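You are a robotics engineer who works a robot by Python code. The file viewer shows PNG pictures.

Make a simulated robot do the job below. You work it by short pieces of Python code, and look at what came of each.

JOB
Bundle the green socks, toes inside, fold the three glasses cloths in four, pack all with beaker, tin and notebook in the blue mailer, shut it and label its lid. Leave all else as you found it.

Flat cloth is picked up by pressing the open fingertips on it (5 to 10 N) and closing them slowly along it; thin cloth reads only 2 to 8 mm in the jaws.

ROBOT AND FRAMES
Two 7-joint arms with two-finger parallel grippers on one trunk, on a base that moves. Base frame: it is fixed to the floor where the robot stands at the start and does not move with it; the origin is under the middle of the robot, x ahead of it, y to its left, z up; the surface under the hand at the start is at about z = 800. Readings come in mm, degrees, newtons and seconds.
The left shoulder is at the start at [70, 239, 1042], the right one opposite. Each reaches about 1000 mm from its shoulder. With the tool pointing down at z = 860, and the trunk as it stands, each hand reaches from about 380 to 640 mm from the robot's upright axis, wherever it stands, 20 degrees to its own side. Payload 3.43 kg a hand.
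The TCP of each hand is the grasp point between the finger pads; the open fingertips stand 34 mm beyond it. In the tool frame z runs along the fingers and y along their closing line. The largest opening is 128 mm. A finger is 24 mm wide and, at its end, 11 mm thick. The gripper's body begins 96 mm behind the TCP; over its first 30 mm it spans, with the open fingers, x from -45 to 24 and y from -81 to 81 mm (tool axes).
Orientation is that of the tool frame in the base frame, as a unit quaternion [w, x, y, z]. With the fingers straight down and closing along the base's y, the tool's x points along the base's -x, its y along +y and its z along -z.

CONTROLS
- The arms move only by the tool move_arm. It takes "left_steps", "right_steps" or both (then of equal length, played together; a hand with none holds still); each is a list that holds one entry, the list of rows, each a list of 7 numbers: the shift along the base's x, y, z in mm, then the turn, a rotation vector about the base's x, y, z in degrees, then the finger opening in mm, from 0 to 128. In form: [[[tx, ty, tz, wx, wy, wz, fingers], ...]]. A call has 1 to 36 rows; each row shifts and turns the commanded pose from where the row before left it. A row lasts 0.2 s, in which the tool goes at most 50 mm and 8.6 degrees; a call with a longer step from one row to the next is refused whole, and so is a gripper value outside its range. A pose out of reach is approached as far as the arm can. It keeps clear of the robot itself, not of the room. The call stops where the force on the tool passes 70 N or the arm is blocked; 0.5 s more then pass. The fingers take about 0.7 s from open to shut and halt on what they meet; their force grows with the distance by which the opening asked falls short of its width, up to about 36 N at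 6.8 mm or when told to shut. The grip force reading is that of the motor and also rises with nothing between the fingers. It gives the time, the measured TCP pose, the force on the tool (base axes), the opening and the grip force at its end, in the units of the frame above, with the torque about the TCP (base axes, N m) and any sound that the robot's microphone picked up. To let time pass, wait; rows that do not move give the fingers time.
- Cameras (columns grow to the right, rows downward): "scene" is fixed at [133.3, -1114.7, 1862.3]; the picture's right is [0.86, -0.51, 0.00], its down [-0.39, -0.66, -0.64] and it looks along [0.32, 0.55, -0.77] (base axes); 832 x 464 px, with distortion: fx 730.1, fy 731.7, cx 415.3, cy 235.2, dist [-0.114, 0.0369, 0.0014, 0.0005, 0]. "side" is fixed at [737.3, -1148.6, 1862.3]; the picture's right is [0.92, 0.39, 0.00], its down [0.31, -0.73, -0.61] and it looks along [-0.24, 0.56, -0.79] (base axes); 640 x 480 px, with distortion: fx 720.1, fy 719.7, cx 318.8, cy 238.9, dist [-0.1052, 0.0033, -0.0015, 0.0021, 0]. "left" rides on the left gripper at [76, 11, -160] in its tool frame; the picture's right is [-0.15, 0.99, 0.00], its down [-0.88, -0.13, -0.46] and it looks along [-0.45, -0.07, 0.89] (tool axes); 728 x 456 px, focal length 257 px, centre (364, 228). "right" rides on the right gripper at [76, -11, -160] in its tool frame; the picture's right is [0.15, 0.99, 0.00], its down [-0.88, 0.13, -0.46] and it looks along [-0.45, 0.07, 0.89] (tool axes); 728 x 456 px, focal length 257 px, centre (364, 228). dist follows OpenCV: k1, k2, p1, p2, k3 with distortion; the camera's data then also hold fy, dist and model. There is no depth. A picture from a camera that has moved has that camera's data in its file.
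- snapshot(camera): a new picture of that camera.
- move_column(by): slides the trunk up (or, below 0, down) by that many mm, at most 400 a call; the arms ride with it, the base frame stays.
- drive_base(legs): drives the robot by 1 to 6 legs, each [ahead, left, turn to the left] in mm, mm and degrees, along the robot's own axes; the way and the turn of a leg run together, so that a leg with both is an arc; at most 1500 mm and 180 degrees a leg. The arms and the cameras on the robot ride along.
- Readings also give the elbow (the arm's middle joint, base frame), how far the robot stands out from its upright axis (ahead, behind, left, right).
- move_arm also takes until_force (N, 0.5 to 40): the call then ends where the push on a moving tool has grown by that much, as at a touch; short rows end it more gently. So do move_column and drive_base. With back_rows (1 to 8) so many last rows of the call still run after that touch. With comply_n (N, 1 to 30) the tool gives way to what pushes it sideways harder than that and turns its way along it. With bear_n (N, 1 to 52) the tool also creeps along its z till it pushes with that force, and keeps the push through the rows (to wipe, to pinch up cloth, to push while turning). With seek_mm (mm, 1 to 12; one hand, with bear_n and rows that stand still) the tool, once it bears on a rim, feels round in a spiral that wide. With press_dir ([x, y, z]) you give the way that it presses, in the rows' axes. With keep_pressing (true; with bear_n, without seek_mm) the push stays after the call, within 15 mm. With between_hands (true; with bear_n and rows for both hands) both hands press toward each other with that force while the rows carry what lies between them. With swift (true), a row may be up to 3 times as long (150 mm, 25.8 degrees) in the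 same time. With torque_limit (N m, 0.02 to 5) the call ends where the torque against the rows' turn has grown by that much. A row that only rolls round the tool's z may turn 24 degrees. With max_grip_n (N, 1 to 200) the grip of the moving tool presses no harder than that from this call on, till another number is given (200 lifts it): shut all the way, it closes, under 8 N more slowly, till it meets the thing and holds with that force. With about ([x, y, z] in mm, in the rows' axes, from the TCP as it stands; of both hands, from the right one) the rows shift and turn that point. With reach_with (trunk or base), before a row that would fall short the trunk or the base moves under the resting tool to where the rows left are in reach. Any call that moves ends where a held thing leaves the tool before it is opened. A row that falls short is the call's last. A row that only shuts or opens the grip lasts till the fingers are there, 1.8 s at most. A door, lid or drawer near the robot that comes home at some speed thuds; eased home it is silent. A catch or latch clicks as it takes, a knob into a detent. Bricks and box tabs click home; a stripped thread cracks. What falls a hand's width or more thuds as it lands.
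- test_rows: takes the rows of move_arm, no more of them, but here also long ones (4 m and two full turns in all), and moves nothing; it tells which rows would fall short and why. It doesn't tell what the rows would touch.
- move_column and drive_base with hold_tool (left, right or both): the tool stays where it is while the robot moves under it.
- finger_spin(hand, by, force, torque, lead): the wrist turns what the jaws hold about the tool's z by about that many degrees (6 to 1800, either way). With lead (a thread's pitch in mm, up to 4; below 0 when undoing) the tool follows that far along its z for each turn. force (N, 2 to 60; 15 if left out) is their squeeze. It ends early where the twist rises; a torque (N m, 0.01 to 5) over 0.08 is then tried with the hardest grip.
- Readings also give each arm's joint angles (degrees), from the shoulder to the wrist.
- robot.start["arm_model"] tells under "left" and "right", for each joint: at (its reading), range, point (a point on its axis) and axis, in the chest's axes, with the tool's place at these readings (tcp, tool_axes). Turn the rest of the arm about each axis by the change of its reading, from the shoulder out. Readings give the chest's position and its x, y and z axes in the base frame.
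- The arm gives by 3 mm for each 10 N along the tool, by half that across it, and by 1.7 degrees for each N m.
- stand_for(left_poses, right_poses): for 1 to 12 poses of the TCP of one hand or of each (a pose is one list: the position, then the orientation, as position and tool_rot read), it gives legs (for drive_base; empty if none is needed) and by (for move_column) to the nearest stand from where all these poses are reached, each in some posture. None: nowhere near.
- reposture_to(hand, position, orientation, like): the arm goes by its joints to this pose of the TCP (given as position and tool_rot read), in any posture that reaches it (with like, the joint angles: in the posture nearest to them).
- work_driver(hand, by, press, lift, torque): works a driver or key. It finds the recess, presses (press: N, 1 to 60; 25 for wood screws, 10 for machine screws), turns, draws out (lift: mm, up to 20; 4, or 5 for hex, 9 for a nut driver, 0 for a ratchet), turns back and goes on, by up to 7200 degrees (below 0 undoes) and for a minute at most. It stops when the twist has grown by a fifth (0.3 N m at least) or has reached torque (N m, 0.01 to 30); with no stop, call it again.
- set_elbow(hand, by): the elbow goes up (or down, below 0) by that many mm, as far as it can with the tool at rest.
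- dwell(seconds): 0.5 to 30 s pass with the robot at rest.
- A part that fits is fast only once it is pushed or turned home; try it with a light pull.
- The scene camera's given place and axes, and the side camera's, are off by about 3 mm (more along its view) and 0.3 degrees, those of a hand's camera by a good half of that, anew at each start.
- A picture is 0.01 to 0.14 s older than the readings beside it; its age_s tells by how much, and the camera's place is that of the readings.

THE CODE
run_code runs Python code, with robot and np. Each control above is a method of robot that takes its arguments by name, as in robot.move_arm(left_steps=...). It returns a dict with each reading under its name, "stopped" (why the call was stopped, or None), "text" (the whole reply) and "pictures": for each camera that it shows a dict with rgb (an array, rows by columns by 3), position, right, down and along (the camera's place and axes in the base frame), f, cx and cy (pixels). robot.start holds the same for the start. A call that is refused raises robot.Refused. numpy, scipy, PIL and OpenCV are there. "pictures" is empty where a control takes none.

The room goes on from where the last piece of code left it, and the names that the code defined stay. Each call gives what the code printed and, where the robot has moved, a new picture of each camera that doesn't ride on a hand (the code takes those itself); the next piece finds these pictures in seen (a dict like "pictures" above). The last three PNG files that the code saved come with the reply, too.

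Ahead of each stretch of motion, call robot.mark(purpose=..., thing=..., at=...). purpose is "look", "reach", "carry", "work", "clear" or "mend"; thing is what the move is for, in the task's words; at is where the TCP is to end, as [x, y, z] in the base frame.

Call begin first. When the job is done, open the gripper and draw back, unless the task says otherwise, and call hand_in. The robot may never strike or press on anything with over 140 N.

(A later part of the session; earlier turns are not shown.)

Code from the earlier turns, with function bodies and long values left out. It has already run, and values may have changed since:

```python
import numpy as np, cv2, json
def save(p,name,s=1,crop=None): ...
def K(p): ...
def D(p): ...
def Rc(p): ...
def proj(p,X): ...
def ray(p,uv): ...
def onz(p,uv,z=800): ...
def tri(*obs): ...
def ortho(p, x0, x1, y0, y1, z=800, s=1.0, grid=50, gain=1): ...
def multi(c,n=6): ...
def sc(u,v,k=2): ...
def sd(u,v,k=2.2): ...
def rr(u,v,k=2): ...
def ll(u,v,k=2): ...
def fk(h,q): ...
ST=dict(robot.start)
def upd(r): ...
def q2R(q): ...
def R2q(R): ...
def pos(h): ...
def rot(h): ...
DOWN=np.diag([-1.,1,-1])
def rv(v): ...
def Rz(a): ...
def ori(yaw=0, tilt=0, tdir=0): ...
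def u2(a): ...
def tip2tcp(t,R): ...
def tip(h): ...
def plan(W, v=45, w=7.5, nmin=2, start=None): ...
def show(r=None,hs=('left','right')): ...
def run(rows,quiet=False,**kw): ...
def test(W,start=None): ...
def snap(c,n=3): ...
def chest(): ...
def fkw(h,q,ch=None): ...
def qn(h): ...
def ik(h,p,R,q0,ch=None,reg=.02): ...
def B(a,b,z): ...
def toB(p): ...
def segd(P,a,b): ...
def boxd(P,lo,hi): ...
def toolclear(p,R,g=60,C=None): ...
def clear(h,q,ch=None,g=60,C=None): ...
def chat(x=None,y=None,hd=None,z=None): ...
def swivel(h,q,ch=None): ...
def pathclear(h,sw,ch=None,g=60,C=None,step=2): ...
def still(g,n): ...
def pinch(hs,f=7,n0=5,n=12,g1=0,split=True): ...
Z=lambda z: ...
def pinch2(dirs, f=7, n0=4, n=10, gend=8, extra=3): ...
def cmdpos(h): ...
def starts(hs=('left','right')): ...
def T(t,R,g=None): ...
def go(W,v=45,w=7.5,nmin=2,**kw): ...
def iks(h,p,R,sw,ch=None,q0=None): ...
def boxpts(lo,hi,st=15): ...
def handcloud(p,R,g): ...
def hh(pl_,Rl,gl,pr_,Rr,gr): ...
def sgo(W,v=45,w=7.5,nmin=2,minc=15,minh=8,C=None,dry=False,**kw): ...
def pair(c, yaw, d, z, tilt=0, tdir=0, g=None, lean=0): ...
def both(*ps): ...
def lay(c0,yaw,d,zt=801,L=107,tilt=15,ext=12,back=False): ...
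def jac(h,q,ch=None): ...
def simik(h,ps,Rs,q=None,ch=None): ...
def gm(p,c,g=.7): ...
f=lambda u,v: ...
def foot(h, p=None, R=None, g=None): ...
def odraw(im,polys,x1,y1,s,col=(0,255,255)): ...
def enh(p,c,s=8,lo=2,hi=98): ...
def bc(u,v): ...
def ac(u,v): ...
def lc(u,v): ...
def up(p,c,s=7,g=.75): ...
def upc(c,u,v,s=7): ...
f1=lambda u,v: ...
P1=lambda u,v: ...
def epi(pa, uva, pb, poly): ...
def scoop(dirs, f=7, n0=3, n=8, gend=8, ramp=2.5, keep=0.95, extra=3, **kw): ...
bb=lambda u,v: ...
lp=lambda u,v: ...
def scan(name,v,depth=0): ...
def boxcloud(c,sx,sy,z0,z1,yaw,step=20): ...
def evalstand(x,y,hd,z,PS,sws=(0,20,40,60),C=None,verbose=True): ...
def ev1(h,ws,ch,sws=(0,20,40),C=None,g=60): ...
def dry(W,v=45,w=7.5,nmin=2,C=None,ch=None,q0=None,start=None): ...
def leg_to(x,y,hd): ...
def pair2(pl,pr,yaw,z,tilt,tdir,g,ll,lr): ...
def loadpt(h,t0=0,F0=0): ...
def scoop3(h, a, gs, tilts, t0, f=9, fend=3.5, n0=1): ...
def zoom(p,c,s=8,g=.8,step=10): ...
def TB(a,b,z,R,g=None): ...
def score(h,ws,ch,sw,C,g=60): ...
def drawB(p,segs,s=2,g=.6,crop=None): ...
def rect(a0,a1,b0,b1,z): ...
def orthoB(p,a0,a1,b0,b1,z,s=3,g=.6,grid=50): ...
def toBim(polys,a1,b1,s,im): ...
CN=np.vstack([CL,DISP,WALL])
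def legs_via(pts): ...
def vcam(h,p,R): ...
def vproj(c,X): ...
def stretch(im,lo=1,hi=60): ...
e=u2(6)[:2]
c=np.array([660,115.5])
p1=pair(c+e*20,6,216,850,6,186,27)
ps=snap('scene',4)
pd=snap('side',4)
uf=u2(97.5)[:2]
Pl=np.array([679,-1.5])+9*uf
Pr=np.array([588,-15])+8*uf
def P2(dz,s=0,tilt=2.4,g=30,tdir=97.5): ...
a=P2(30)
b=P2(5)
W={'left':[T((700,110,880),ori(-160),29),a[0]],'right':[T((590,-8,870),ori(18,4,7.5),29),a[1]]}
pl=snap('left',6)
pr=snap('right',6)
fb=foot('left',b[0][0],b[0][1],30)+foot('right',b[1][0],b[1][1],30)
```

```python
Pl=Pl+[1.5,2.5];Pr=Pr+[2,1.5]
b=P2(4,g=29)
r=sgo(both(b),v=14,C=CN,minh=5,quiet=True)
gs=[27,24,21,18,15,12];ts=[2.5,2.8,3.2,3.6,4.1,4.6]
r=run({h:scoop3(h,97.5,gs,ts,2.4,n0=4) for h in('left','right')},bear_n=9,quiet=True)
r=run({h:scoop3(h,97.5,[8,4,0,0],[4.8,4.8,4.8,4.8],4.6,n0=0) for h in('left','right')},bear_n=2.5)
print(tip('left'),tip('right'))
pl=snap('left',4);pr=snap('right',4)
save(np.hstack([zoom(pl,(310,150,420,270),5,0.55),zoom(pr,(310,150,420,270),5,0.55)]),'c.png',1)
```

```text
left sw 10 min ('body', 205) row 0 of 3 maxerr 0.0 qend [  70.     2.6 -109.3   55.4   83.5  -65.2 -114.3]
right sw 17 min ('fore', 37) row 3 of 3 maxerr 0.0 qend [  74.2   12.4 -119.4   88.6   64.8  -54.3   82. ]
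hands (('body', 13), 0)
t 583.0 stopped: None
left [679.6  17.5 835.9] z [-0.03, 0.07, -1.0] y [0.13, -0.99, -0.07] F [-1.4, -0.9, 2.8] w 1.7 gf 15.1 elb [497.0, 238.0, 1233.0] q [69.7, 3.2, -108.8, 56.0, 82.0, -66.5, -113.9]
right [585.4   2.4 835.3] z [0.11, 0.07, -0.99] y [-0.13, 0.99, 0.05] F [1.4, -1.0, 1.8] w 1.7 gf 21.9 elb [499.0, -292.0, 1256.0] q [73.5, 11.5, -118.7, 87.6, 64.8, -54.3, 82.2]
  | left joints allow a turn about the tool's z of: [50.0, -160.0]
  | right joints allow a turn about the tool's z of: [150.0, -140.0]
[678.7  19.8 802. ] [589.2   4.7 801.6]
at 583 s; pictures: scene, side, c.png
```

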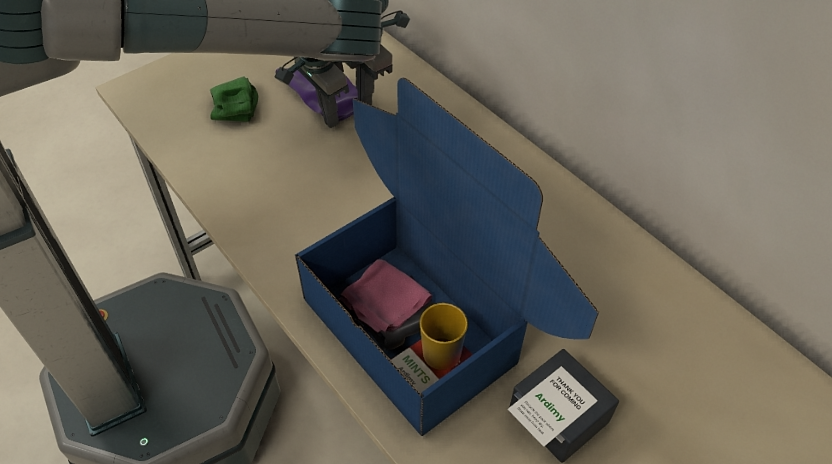

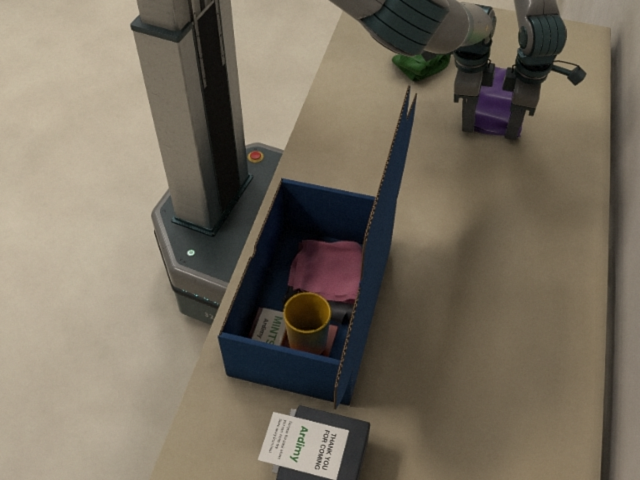

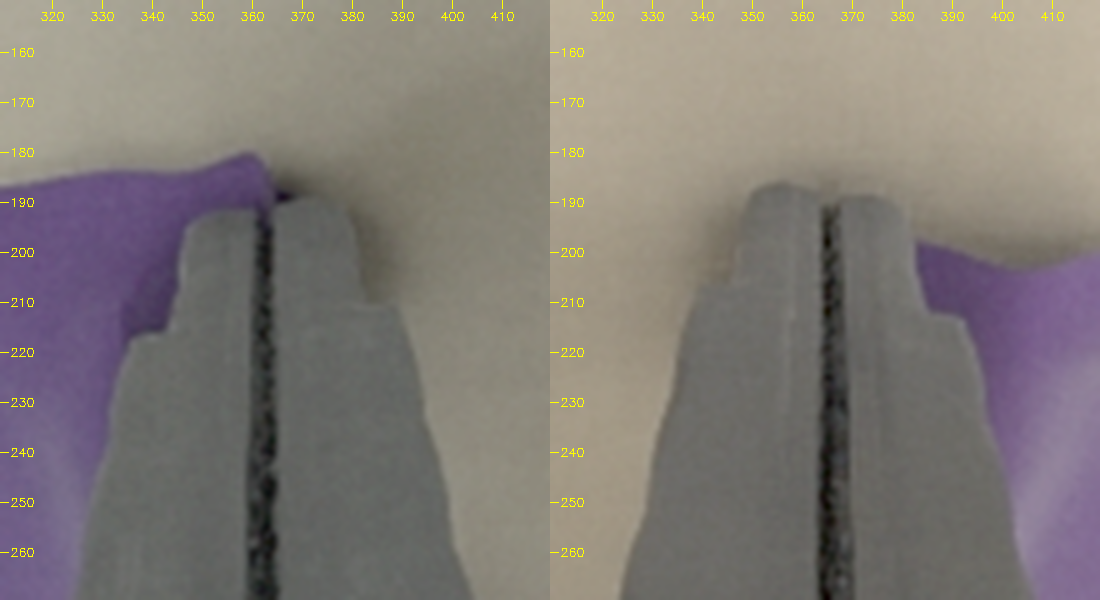

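```python
Gl=tip('left')[:2].copy();Gr=tip('right')[:2].copy()
def P3(dz,s=0,tilt=0,g=None,tdir=97.5,dl=(0,0),dr=(0,0)): return pair2(Gl+uf*s+dl,Gr+uf*s+dr,-82.5,801+dz,tilt,tdir,g,1,7)
robot.mark(purpose='work',thing='purple glasses cloth',at=[650,210,848])
r=sgo(both(P3(40,14,3)),v=16,C=CN,minh=5)
pl=snap('left',4);pr=snap('right',4);pd=snap('side',6)
save(np.hstack([zoom(pl,(310,150,420,270),5,0.55),zoom(pr,(310,150,420,270),5,0.55)]),'c.png',1);save(zoom(pd,(445,75,545,155),10,0.55),'b.png',1)
```

```text
left sw 9 min ('body', 212) row 0 of 4 maxerr 0.0 qend [  72.9    7.4 -107.6   63.8   82.2  -68.4 -111.4]
right sw 16 min ('fore', 39) row 0 of 4 maxerr 0.0 qend [  76.9   11.1 -117.7   91.    67.   -56.7   83.5]
hands (('body', 13), 0)
t 584.5 stopped: None
left [676.8  32.  874.8] z [-0.02, 0.05, -1.0] y [0.13, -0.99, -0.06] F [0.3, 0.3, 0.4] w 1.7 gf 15.5 elb [506.0, 273.0, 1259.0] q [73.2, 7.9, -107.7, 65.5, 81.5, -68.5, -110.1]
right [583.6  16.4 873.2] z [0.11, 0.07, -0.99] y [-0.13, 0.99, 0.05] F [0.2, 0.3, -1.5] w 1.7 gf 22.0 elb [506.0, -290.0, 1277.0] q [76.3, 11.4, -116.7, 91.4, 66.5, -57.7, 83.6]
  | left joints allow a turn about the tool's z of: [60.0, -170.0]
  | right joints allow a turn about the tool's z of: [150.0, -140.0]
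at 584 s; pictures: scene, side, c.png, b.png
```

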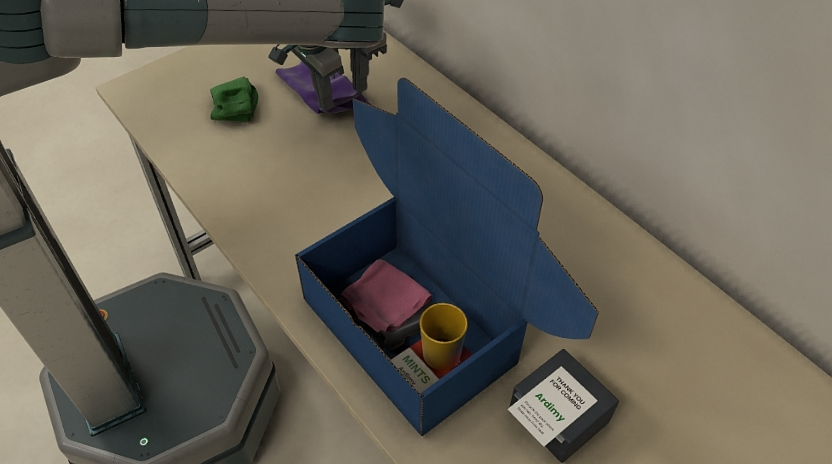

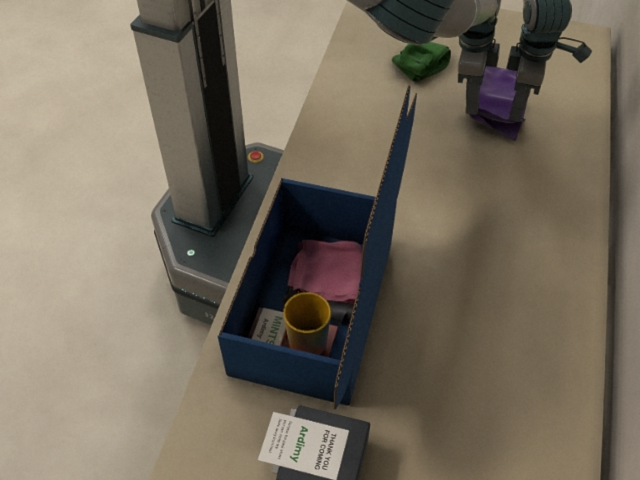

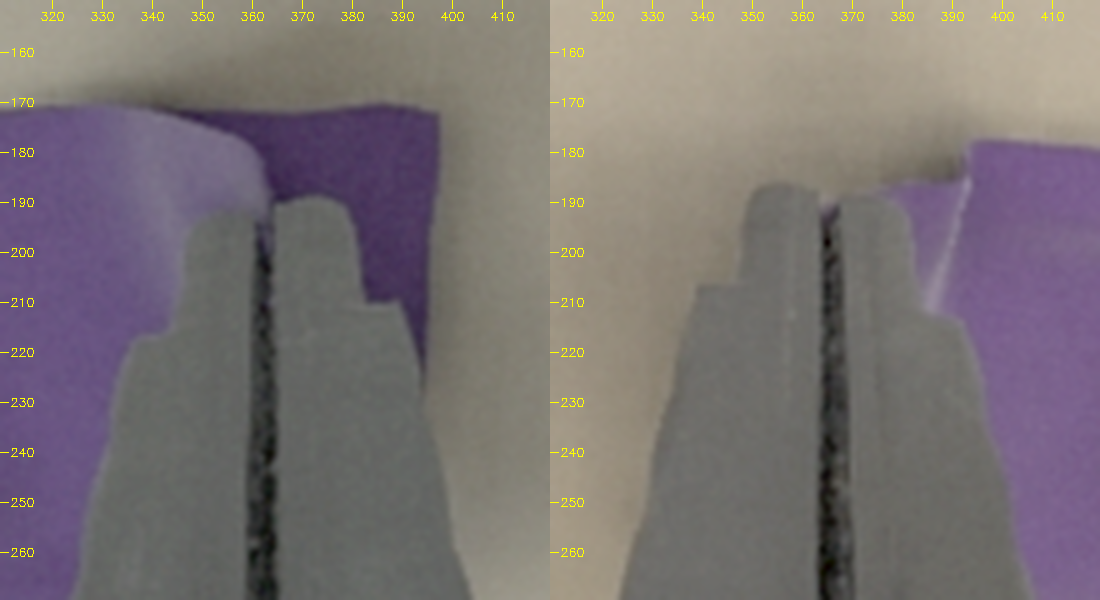

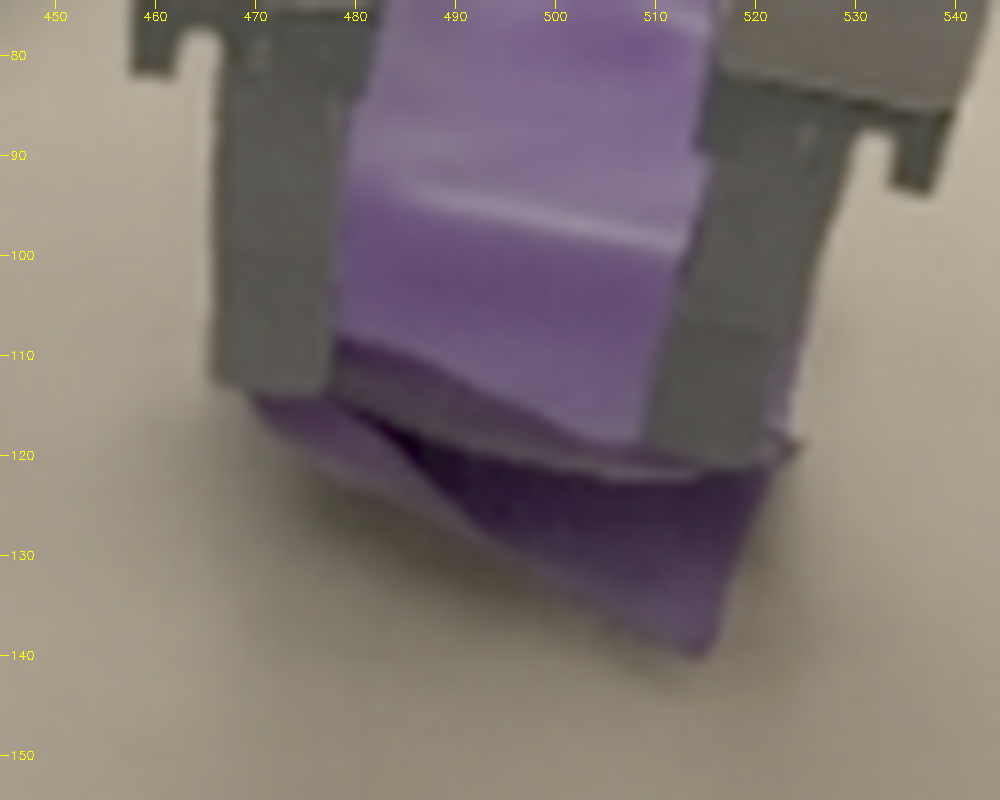

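```python
print(onz(pl,(397.3,172.5),802),onz(pl,(394,225),802))
robot.mark(purpose='mend',thing='purple glasses cloth',at=list(map(float,P3(5)[0][0])))
q=P3(6,0,5,dl=uf*7,dr=uf*1)
r=sgo(both(q),v=16,C=CN,minh=5,quiet=True)
q2=P3(6,0,3,dl=uf*(7-14))
r=run(plan({'left':[(q2[0][0],q2[0][1],30)]},v=5,w=2,nmin=4,start=starts()),quiet=True)
pl=snap('left',6);pd=snap('side',6)
save(odraw(ortho(pl,600,720,-40,80,802,8,10,1.8),foot('left'),720,80,8),'a.png',1);save(zoom(pd,(445,75,545,155),10,0.55),'b.png',1)
print(tip('left'),tip('right'))
```

```text
[691.3   5.1 802. ] [637.5   6.  802. ]
left sw 9 min ('body', 214) row 4 of 4 maxerr 0.0 qend [  69.9    3.3 -108.8   56.    81.8  -67.8 -113.8]
right sw 15 min ('fore', 31) row 4 of 4 maxerr 0.0 qend [  73.    13.2 -117.3   88.4   64.6  -53.2   80.8]
hands (('body', 12), 0)
[679.8  12.8 806.3] [588.8   6.8 810. ]
at 587 s; pictures: scene, side, a.png, b.png
```

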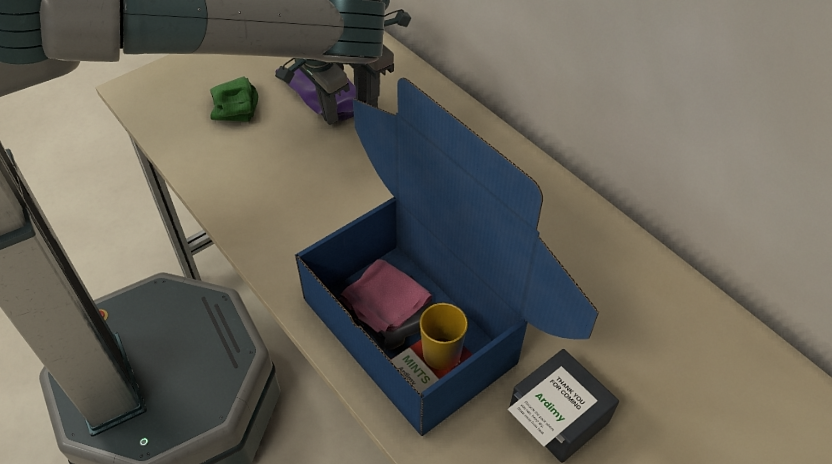

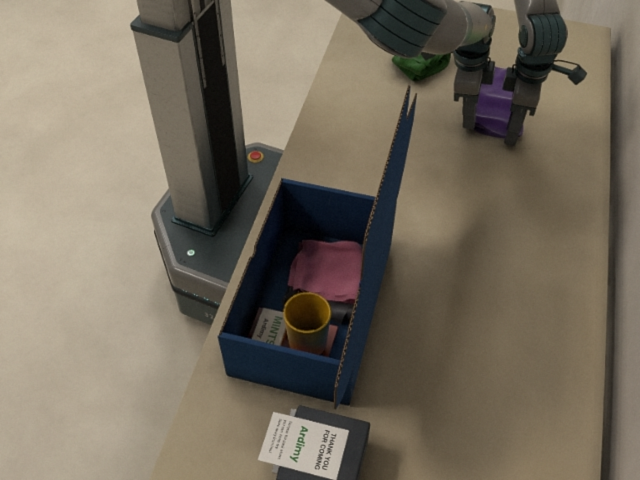

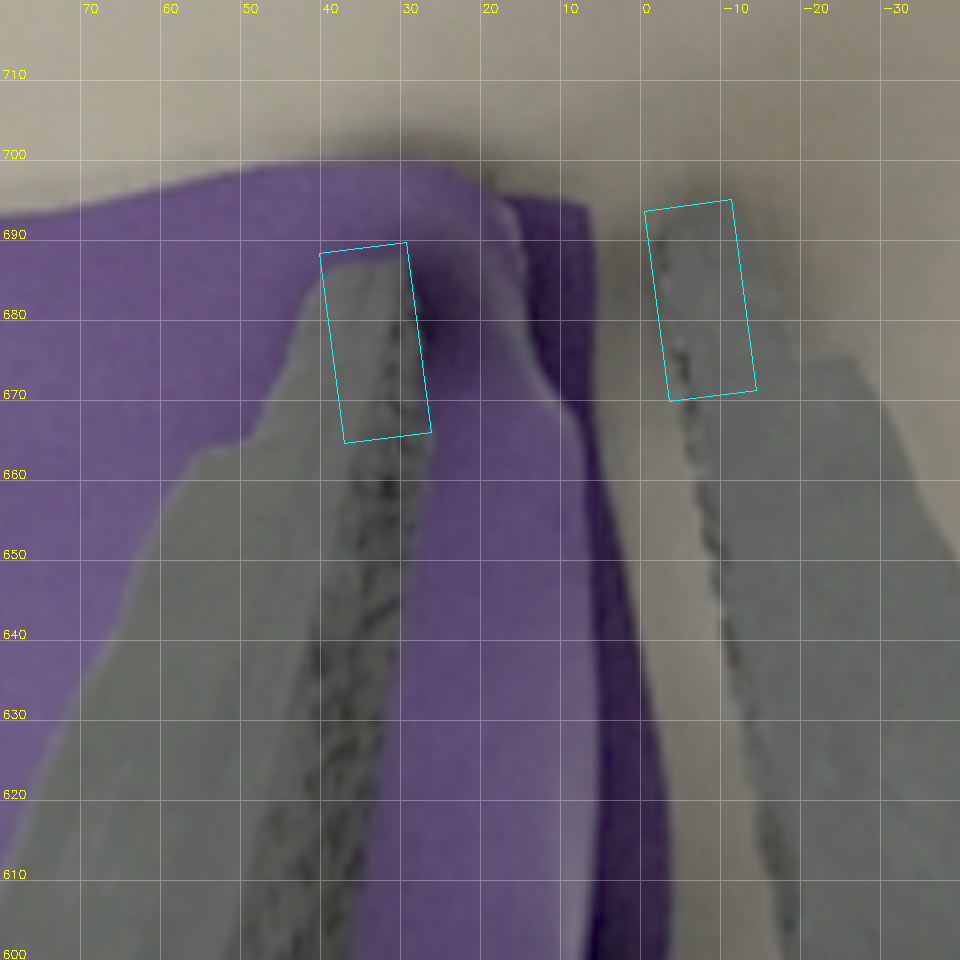

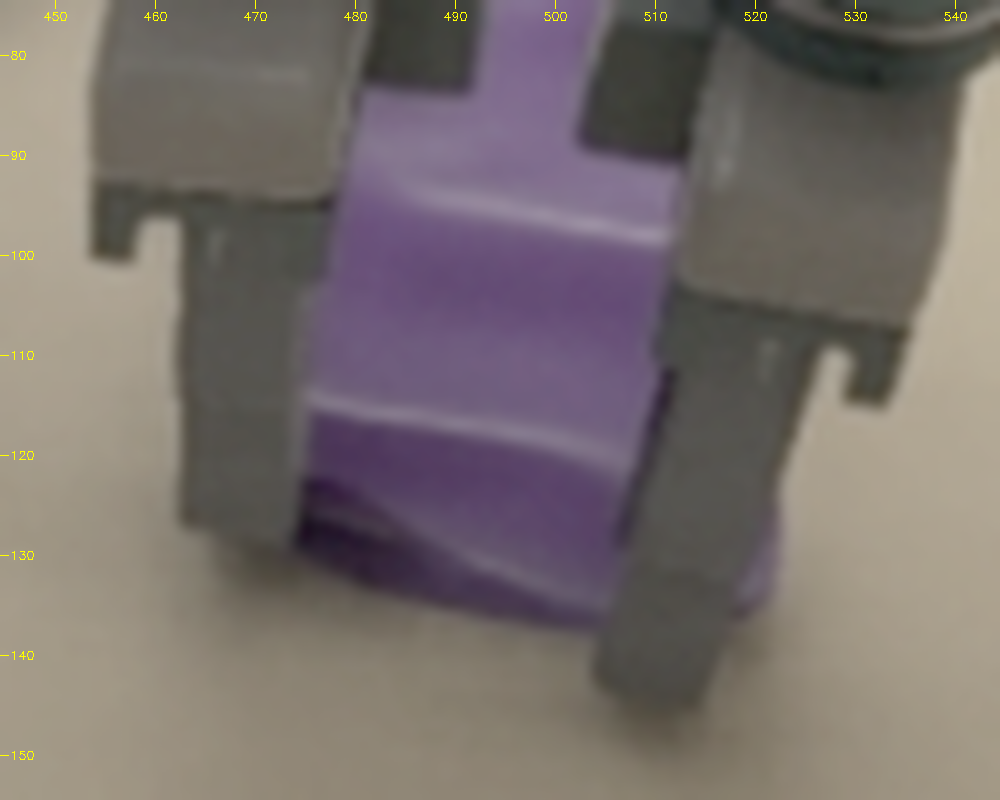

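```python
Rl=ori(0,1.5,97.5)@DOWN.T@ori(-172.5,0.2,-172.5)
cL=np.array([678.5,26.0])
r=sgo({'left':[T((679,20,811),Rl,26),T((*cL,809),Rl,24),T((*cL,804),Rl,24)]},v=8,C=CN,minh=5,quiet=True)
pl=snap('left',6)
save(odraw(ortho(pl,600,720,-40,80,802,8,10,1.8),foot('left',g=ST['left_gripper_width']),720,80,8),'a.png',1)
print(tip('left'),ST['left_gripper_width'],ST['left_wrist_force'],rot('left')[:,2].round(3))
```

```text
left sw 8 min ('body', 209) row 0 of 4 maxerr 0.0 qend [  69.1    5.8 -107.    59.    80.   -65.  -113.4]
hands (('body', 12), 2)
[679.4  25.6 804.3] 22.7 [-0.9, -0.3, 0.4] [-0.  0. -1.]
at 589 s; pictures: scene, side, a.png
```

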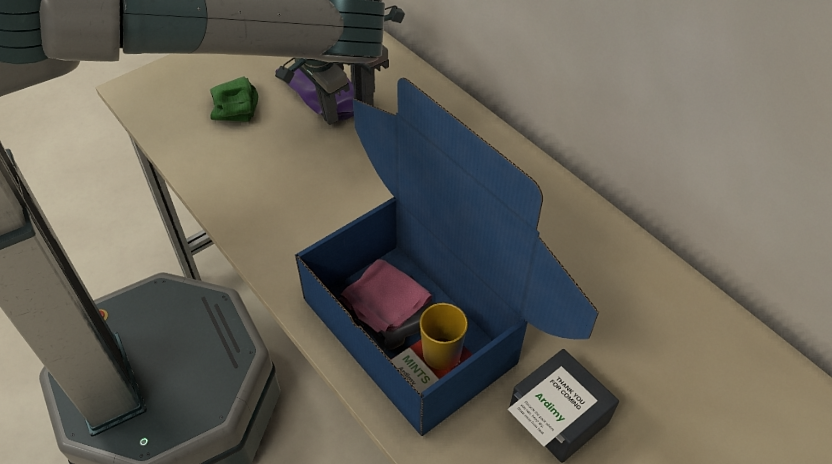

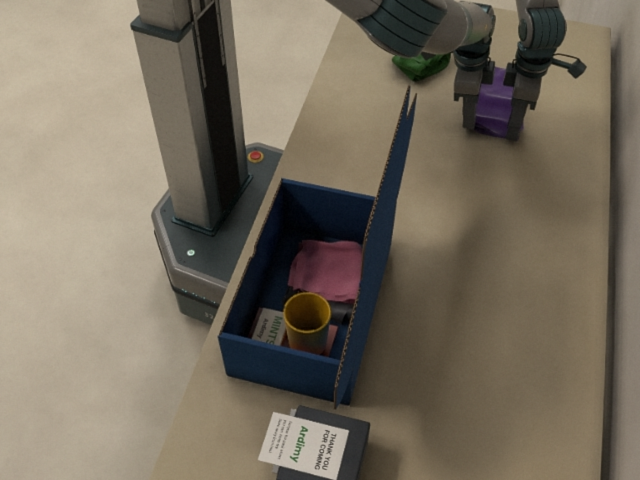

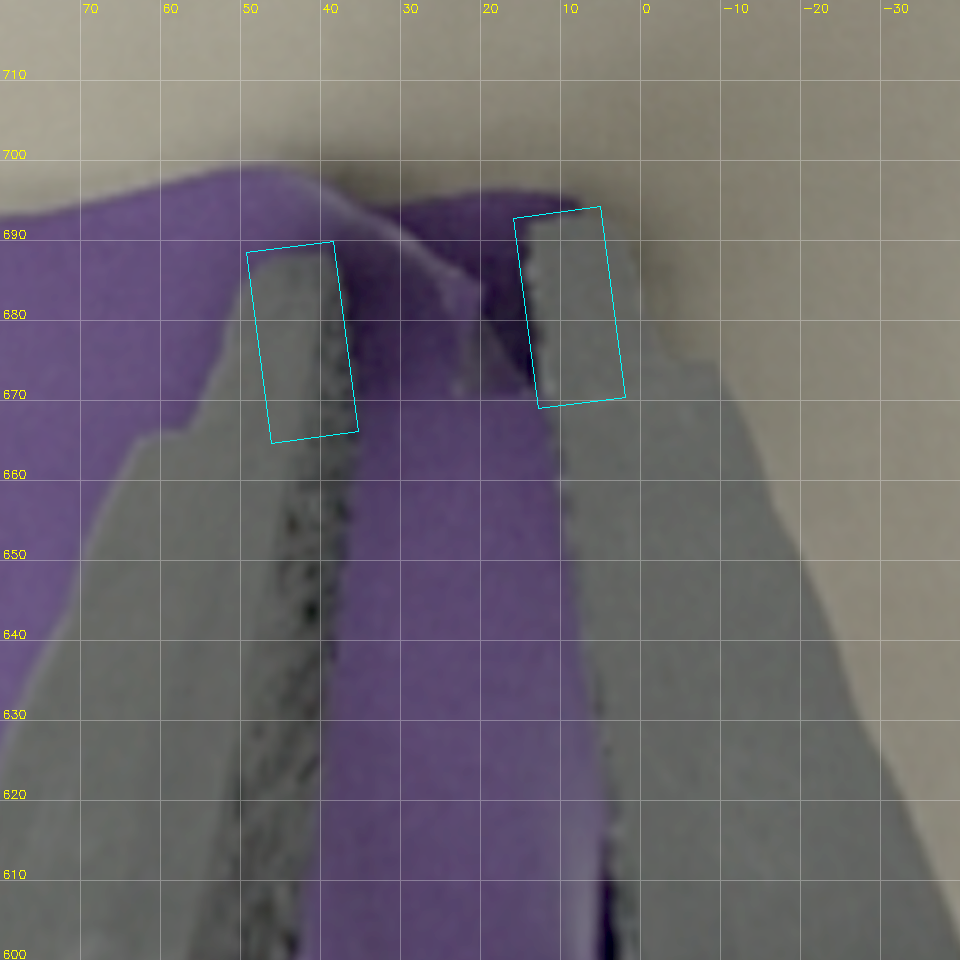

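```python
r=run({'left':scoop3('left',97.5,[21,18,15,12,9],[1.6,1.7,1.9,2.2,2.5],1.5,n0=4)},bear_n=8,quiet=True)
r=run({'left':scoop3('left',97.5,[5,0,0],[2.5,2.5,2.5],2.5,n0=0)},bear_n=2.5)
pl=snap('left',4);im1=zoom(pl,(310,150,420,270),5,0.55)
Gl2=tip('left')[:2].copy();print(Gl2)
def P3(dz,s=0,tilt=0,g=None,tdir=97.5,dl=(0,0),dr=(0,0)): return pair2(Gl2+uf*s+dl,Gr+uf*s+dr,-82.5,801+dz,tilt,tdir,g,0.5,7.5)
robot.mark(purpose='work',thing='purple glasses cloth',at=[650,210,848])
r=sgo(both(P3(40,12,2,dr=uf*3)),v=16,C=CN,minh=5)
pl=snap('left',4);pd=snap('side',6)
save(np.hstack([im1,zoom(pl,(310,150,420,270),5,0.55)]),'c.png',1);save(zoom(pd,(445,75,545,155),10,0.55),'b.png',1)
```

```text
t 592.1 stopped: None
left [677.6  34.8 836.2] z [-0.02, 0.04, -1.0] y [0.13, -0.99, -0.04] F [-1.3, -1.2, 2.7] w 1.9 gf 14.3 elb [498.0, 265.0, 1234.0] q [69.8, 6.8, -108.4, 60.6, 80.7, -64.9, -113.0]
  | left joints allow a turn about the tool's z of: [50.0, -290.0]
[677.   36.2]
left sw 9 min ('body', 228) row 0 of 4 maxerr 0.0 qend [  73.    10.2 -107.3   67.1   81.   -67.3 -110.6]
right sw 16 min ('fore', 34) row 0 of 4 maxerr 0.0 qend [  76.8   10.5 -117.7   91.1   66.1  -57.9   84.5]
hands (('body', 14), 0)
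t 593.6 stopped: None
left [675.9  47.8 875. ] z [-0.01, 0.04, -1.0] y [0.14, -0.99, -0.04] F [0.0, -0.1, -0.6] w 1.9 gf 14.5 elb [504.0, 294.0, 1259.0] q [73.2, 10.8, -107.3, 68.6, 80.2, -67.4, -109.2]
right [583.2  18.4 874.3] z [0.12, 0.05, -0.99] y [-0.13, 0.99, 0.03] F [0.7, -0.1, -1.0] w 1.7 gf 22.0 elb [507.0, -284.0, 1279.0] q [76.7, 10.5, -117.1, 91.4, 66.1, -58.8, 84.7]
  | left joints allow a turn about the tool's z of: [60.0, -170.0]
  | right joints allow a turn about the tool's z of: [140.0, -150.0]
at 594 s; pictures: scene, side, c.png, b.png
```

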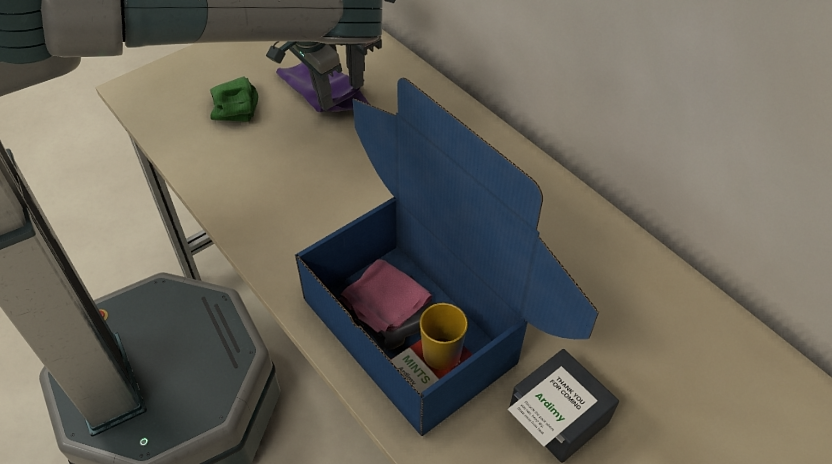

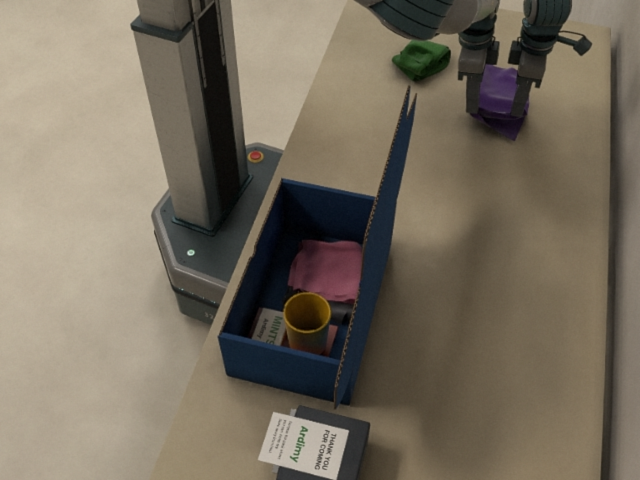

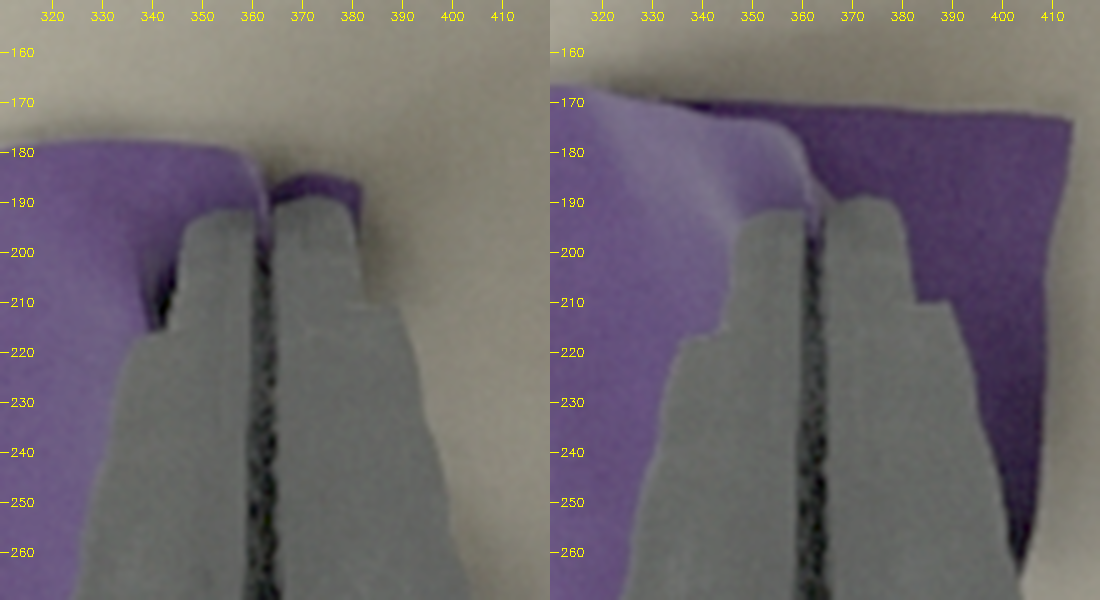

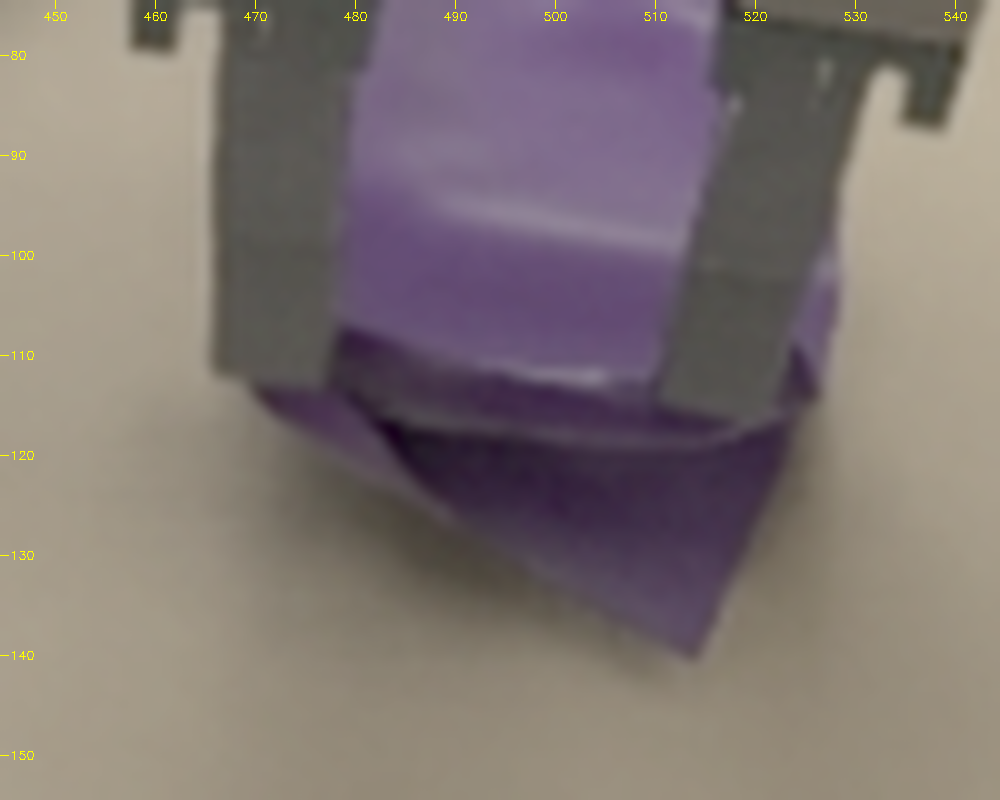

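```python
print(onz(pl,(414.3,174),802))
def P4(th,tilt=0,tdir=97.5,g=None):
    c,s=np.cos(np.radians(th)),np.sin(np.radians(th))
    l=pair2(Gl2+uf*88*(1-c),Gr,-82.5,803+84*s,tilt,tdir,g,0.5,7.5)[0]
    r=pair2(Gl2,Gr+uf*101*(1-c),-82.5,803+97*s,tilt,tdir,g,0.5,7.5)[1]
    return l,r
r=sgo(both(P4(45),P4(68)),v=16,C=CN,minh=5)
pl=snap('left',4);pd=snap('side',6);pr=snap('right',4);ps=snap('scene',6)
save(np.hstack([zoom(pl,(290,130,450,290),4,0.55,20),zoom(pr,(290,130,450,290),4,0.55,20)]),'c.png',1);save(zoom(pd,(445,55,545,155),9,0.55),'b.png',1)
```

```text
[690.   4. 802.]
left sw 9 min ('body', 238) row 0 of 6 maxerr 0.0 qend [  76.1   18.6 -105.7   77.8   81.   -68.2 -109.5]
right sw 15 min ('upper', 57) row 0 of 6 maxerr 0.0 qend [  81.2    4.8 -115.5   91.9   70.9  -63.8   87.5]
hands (('body', 13), 0)
t 595.2 stopped: None
left [669.9  91.4 914.7] z [-0.01, -0.0, -1.0] y [0.13, -0.99, 0.0] F [-1.0, -0.1, 0.0] w 1.9 gf 15.3 elb [501.0, 354.1, 1289.1] q [76.9, 19.0, -106.7, 78.8, 81.5, -67.3, -109.1]
right [576.5  66.7 926.3] z [0.13, 0.02, -0.99] y [-0.13, 0.99, 0.0] F [0.5, -0.3, -1.1] w 1.7 gf 22.1 elb [517.0, -243.0, 1309.0] q [80.7, 5.1, -114.6, 92.7, 69.7, -64.7, 88.3]
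  | left joints allow a turn about the tool's z of: [60.0, -290.0]
  | right joints allow a turn about the tool's z of: [140.0, -150.0]
at 595 s; pictures: scene, side, c.png, b.png
```

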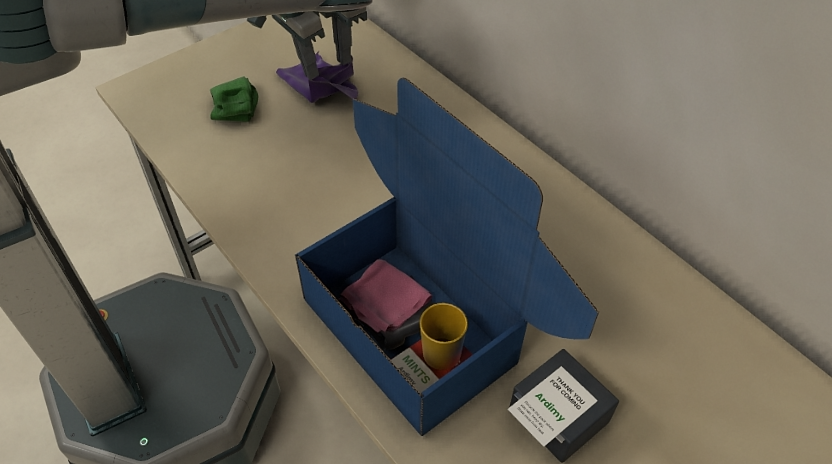

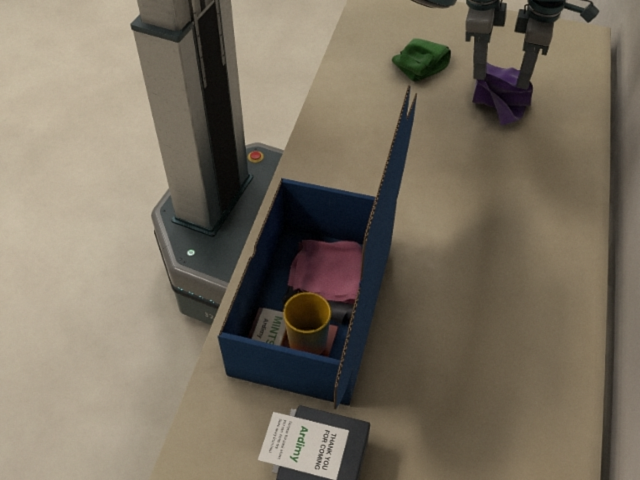

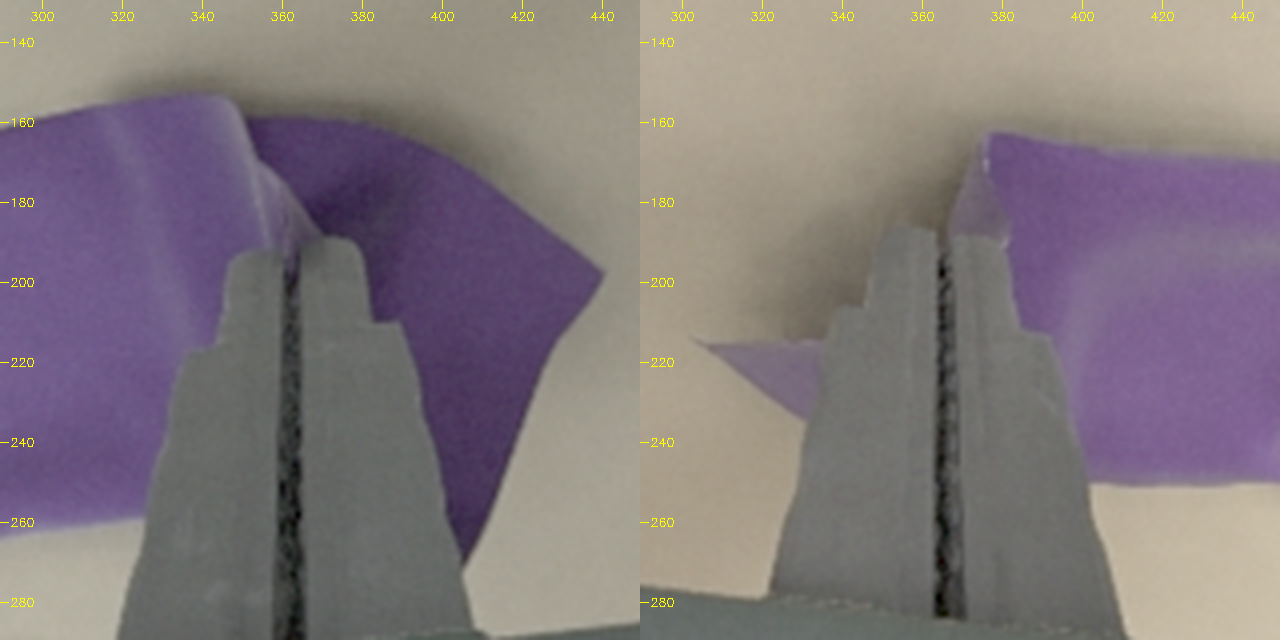

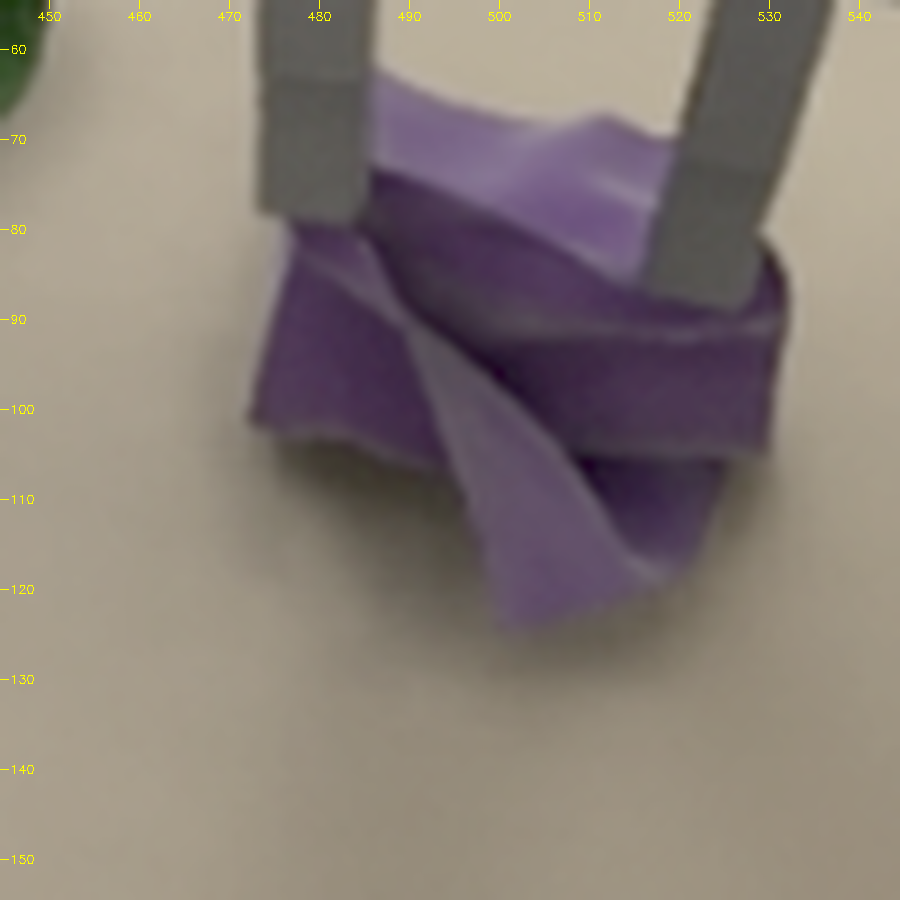

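```python
print(tri((pl,(440.5,198)),(pr,(303,215.3))),tri((pl,(440.5,198)),(pr,(303,215.3)),(pd,(500.5,124.5))))
print(tri((pl,(405,271)),(pd,(490,92))), onz(pl,(385,161),803), onz(pl,(345,154),803),onz(pr,(377,163),803))
save(zoom(ps,(265,40,385,125),8,0.5),'a.png',1)
save(ortho(pl,520,720,-20,260,803,3.4,20,1.8),'b.png',1);save(ortho(pr,520,720,-20,260,803,3.4,20,1.6),'c.png',1)
```

```text
(array([652.5,  12.5, 825.4]), [0.2, 0.1]) (array([653. ,  13.6, 828.2]), [0.7, 1.9, 0.9])
(array([608.8,  52.2, 879.2]), [6.9, 3.1]) [686.3  68.4 803. ] [694.2 109.8 803. ] [577.6  78.8 803. ]
at 595 s; pictures: a.png, b.png, c.png
```

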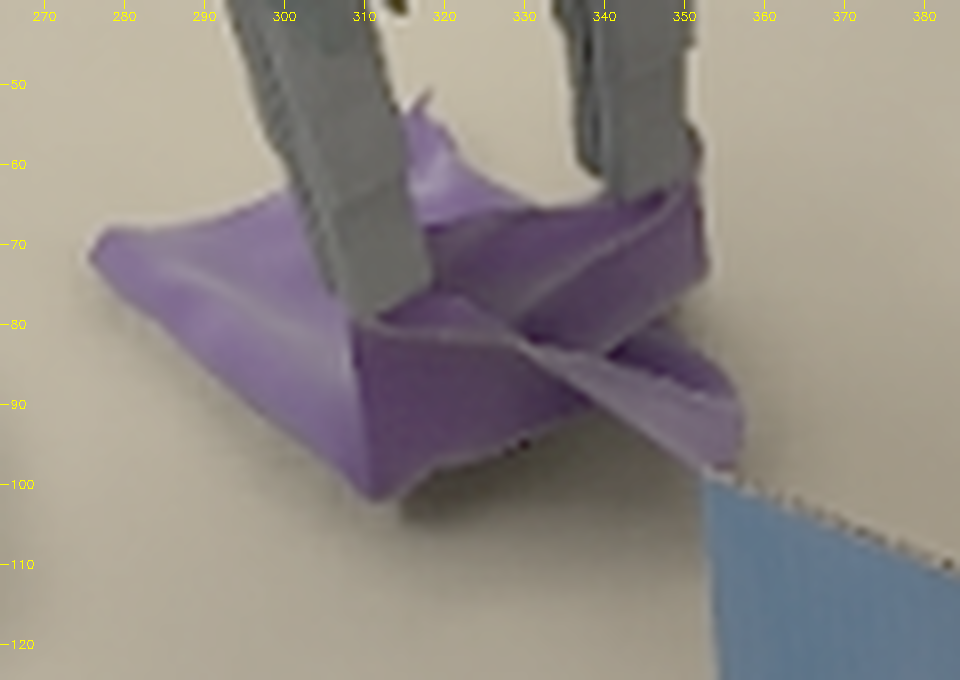

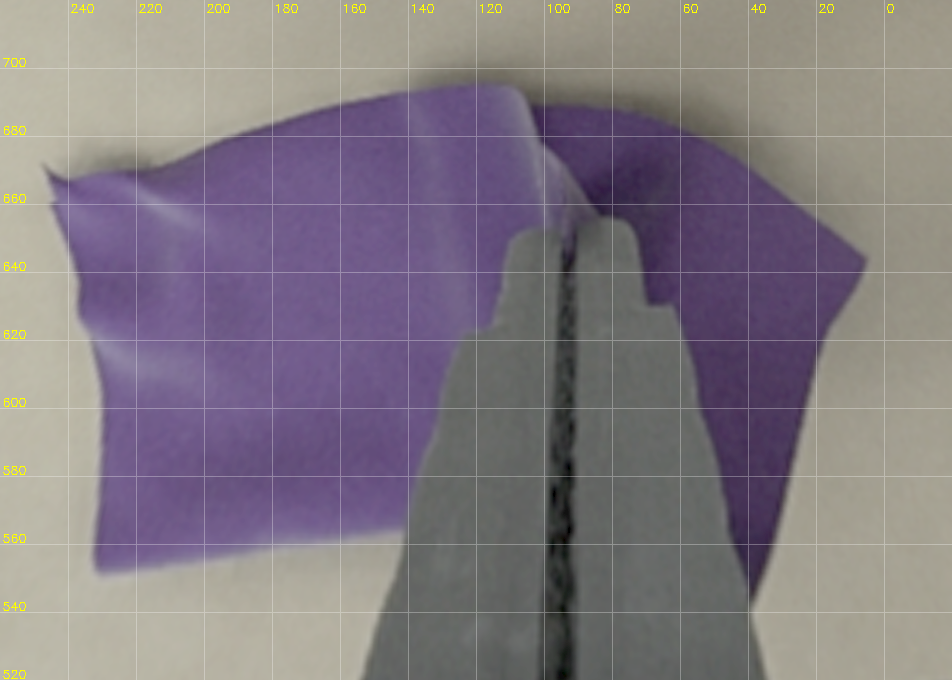

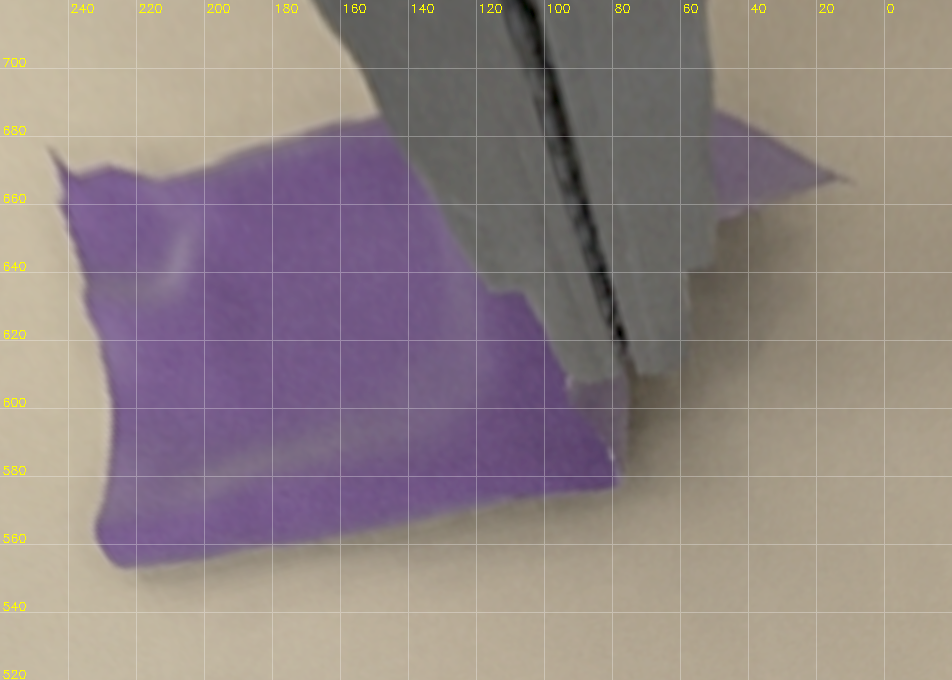

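```python
def PL(p,z,lean=1.5,tilt=0,g=None): return T((*p,z),ori(0,tilt,97.5)@DOWN.T@ori(-172.5,lean,-172.5),g)
def PR(p,z,lean=9,tilt=0,g=None): return T((*p,z),ori(0,tilt,97.5)@DOWN.T@ori(7.5,lean,7.5),g)
W={'left':[PL((672,55),850),PL((672,37),818)],'right':[PR(Gr+uf*36,877),PR(Gr+uf*20+[1,0],859,10)]}
robot.mark(purpose='mend',thing='purple glasses cloth',at=list(map(float,W['left'][-1][0])))
r=sgo(W,v=16,C=CN,minh=5)
pl=snap('left',6);pd=snap('side',6);pr=snap('right',4);ps=snap('scene',6)
save(odraw(ortho(pl,600,720,-40,80,802,8,10,1.8),foot('left'),720,80,8),'a.png',1);save(zoom(pd,(445,75,545,155),10,0.5),'b.png',1)
save(zoom(pr,(290,130,450,290),6,0.55,10),'c.png',1)
```

```text
left sw 10 min ('body', 234) row 7 of 7 maxerr 0.0 qend [  71.5    8.7 -108.9   63.8   83.2  -63.6 -112.7]
right sw 14 min ('upper', 64) row 7 of 7 maxerr 0.0 qend [  77.3   10.1 -116.1   94.    62.6  -62.4   88. ]
hands (('body', 14), 0)
t 597.2 stopped: None
left [672.2  36.  853. ] z [-0.02, -0.0, -1.0] y [0.13, -0.99, 0.0] F [-3.9, -0.3, 3.5] w 1.9 gf 14.1 elb [499.0, 286.0, 1241.0] q [70.5, 9.7, -106.3, 65.4, 80.5, -65.1, -112.0]
right [583.2  23.1 891.3] z [0.17, 0.02, -0.99] y [-0.13, 0.99, -0.0] F [4.0, 0.6, -4.6] w 1.7 gf 21.6 elb [512.1, -275.0, 1293.0] q [78.6, 9.3, -117.8, 94.0, 63.6, -61.3, 88.8]
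  | left joints allow a turn about the tool's z of: [60.0, -290.0]
  | right joints allow a turn about the tool's z of: [140.0, -140.0]
at 597 s; pictures: scene, side, a.png, b.png, c.png
```

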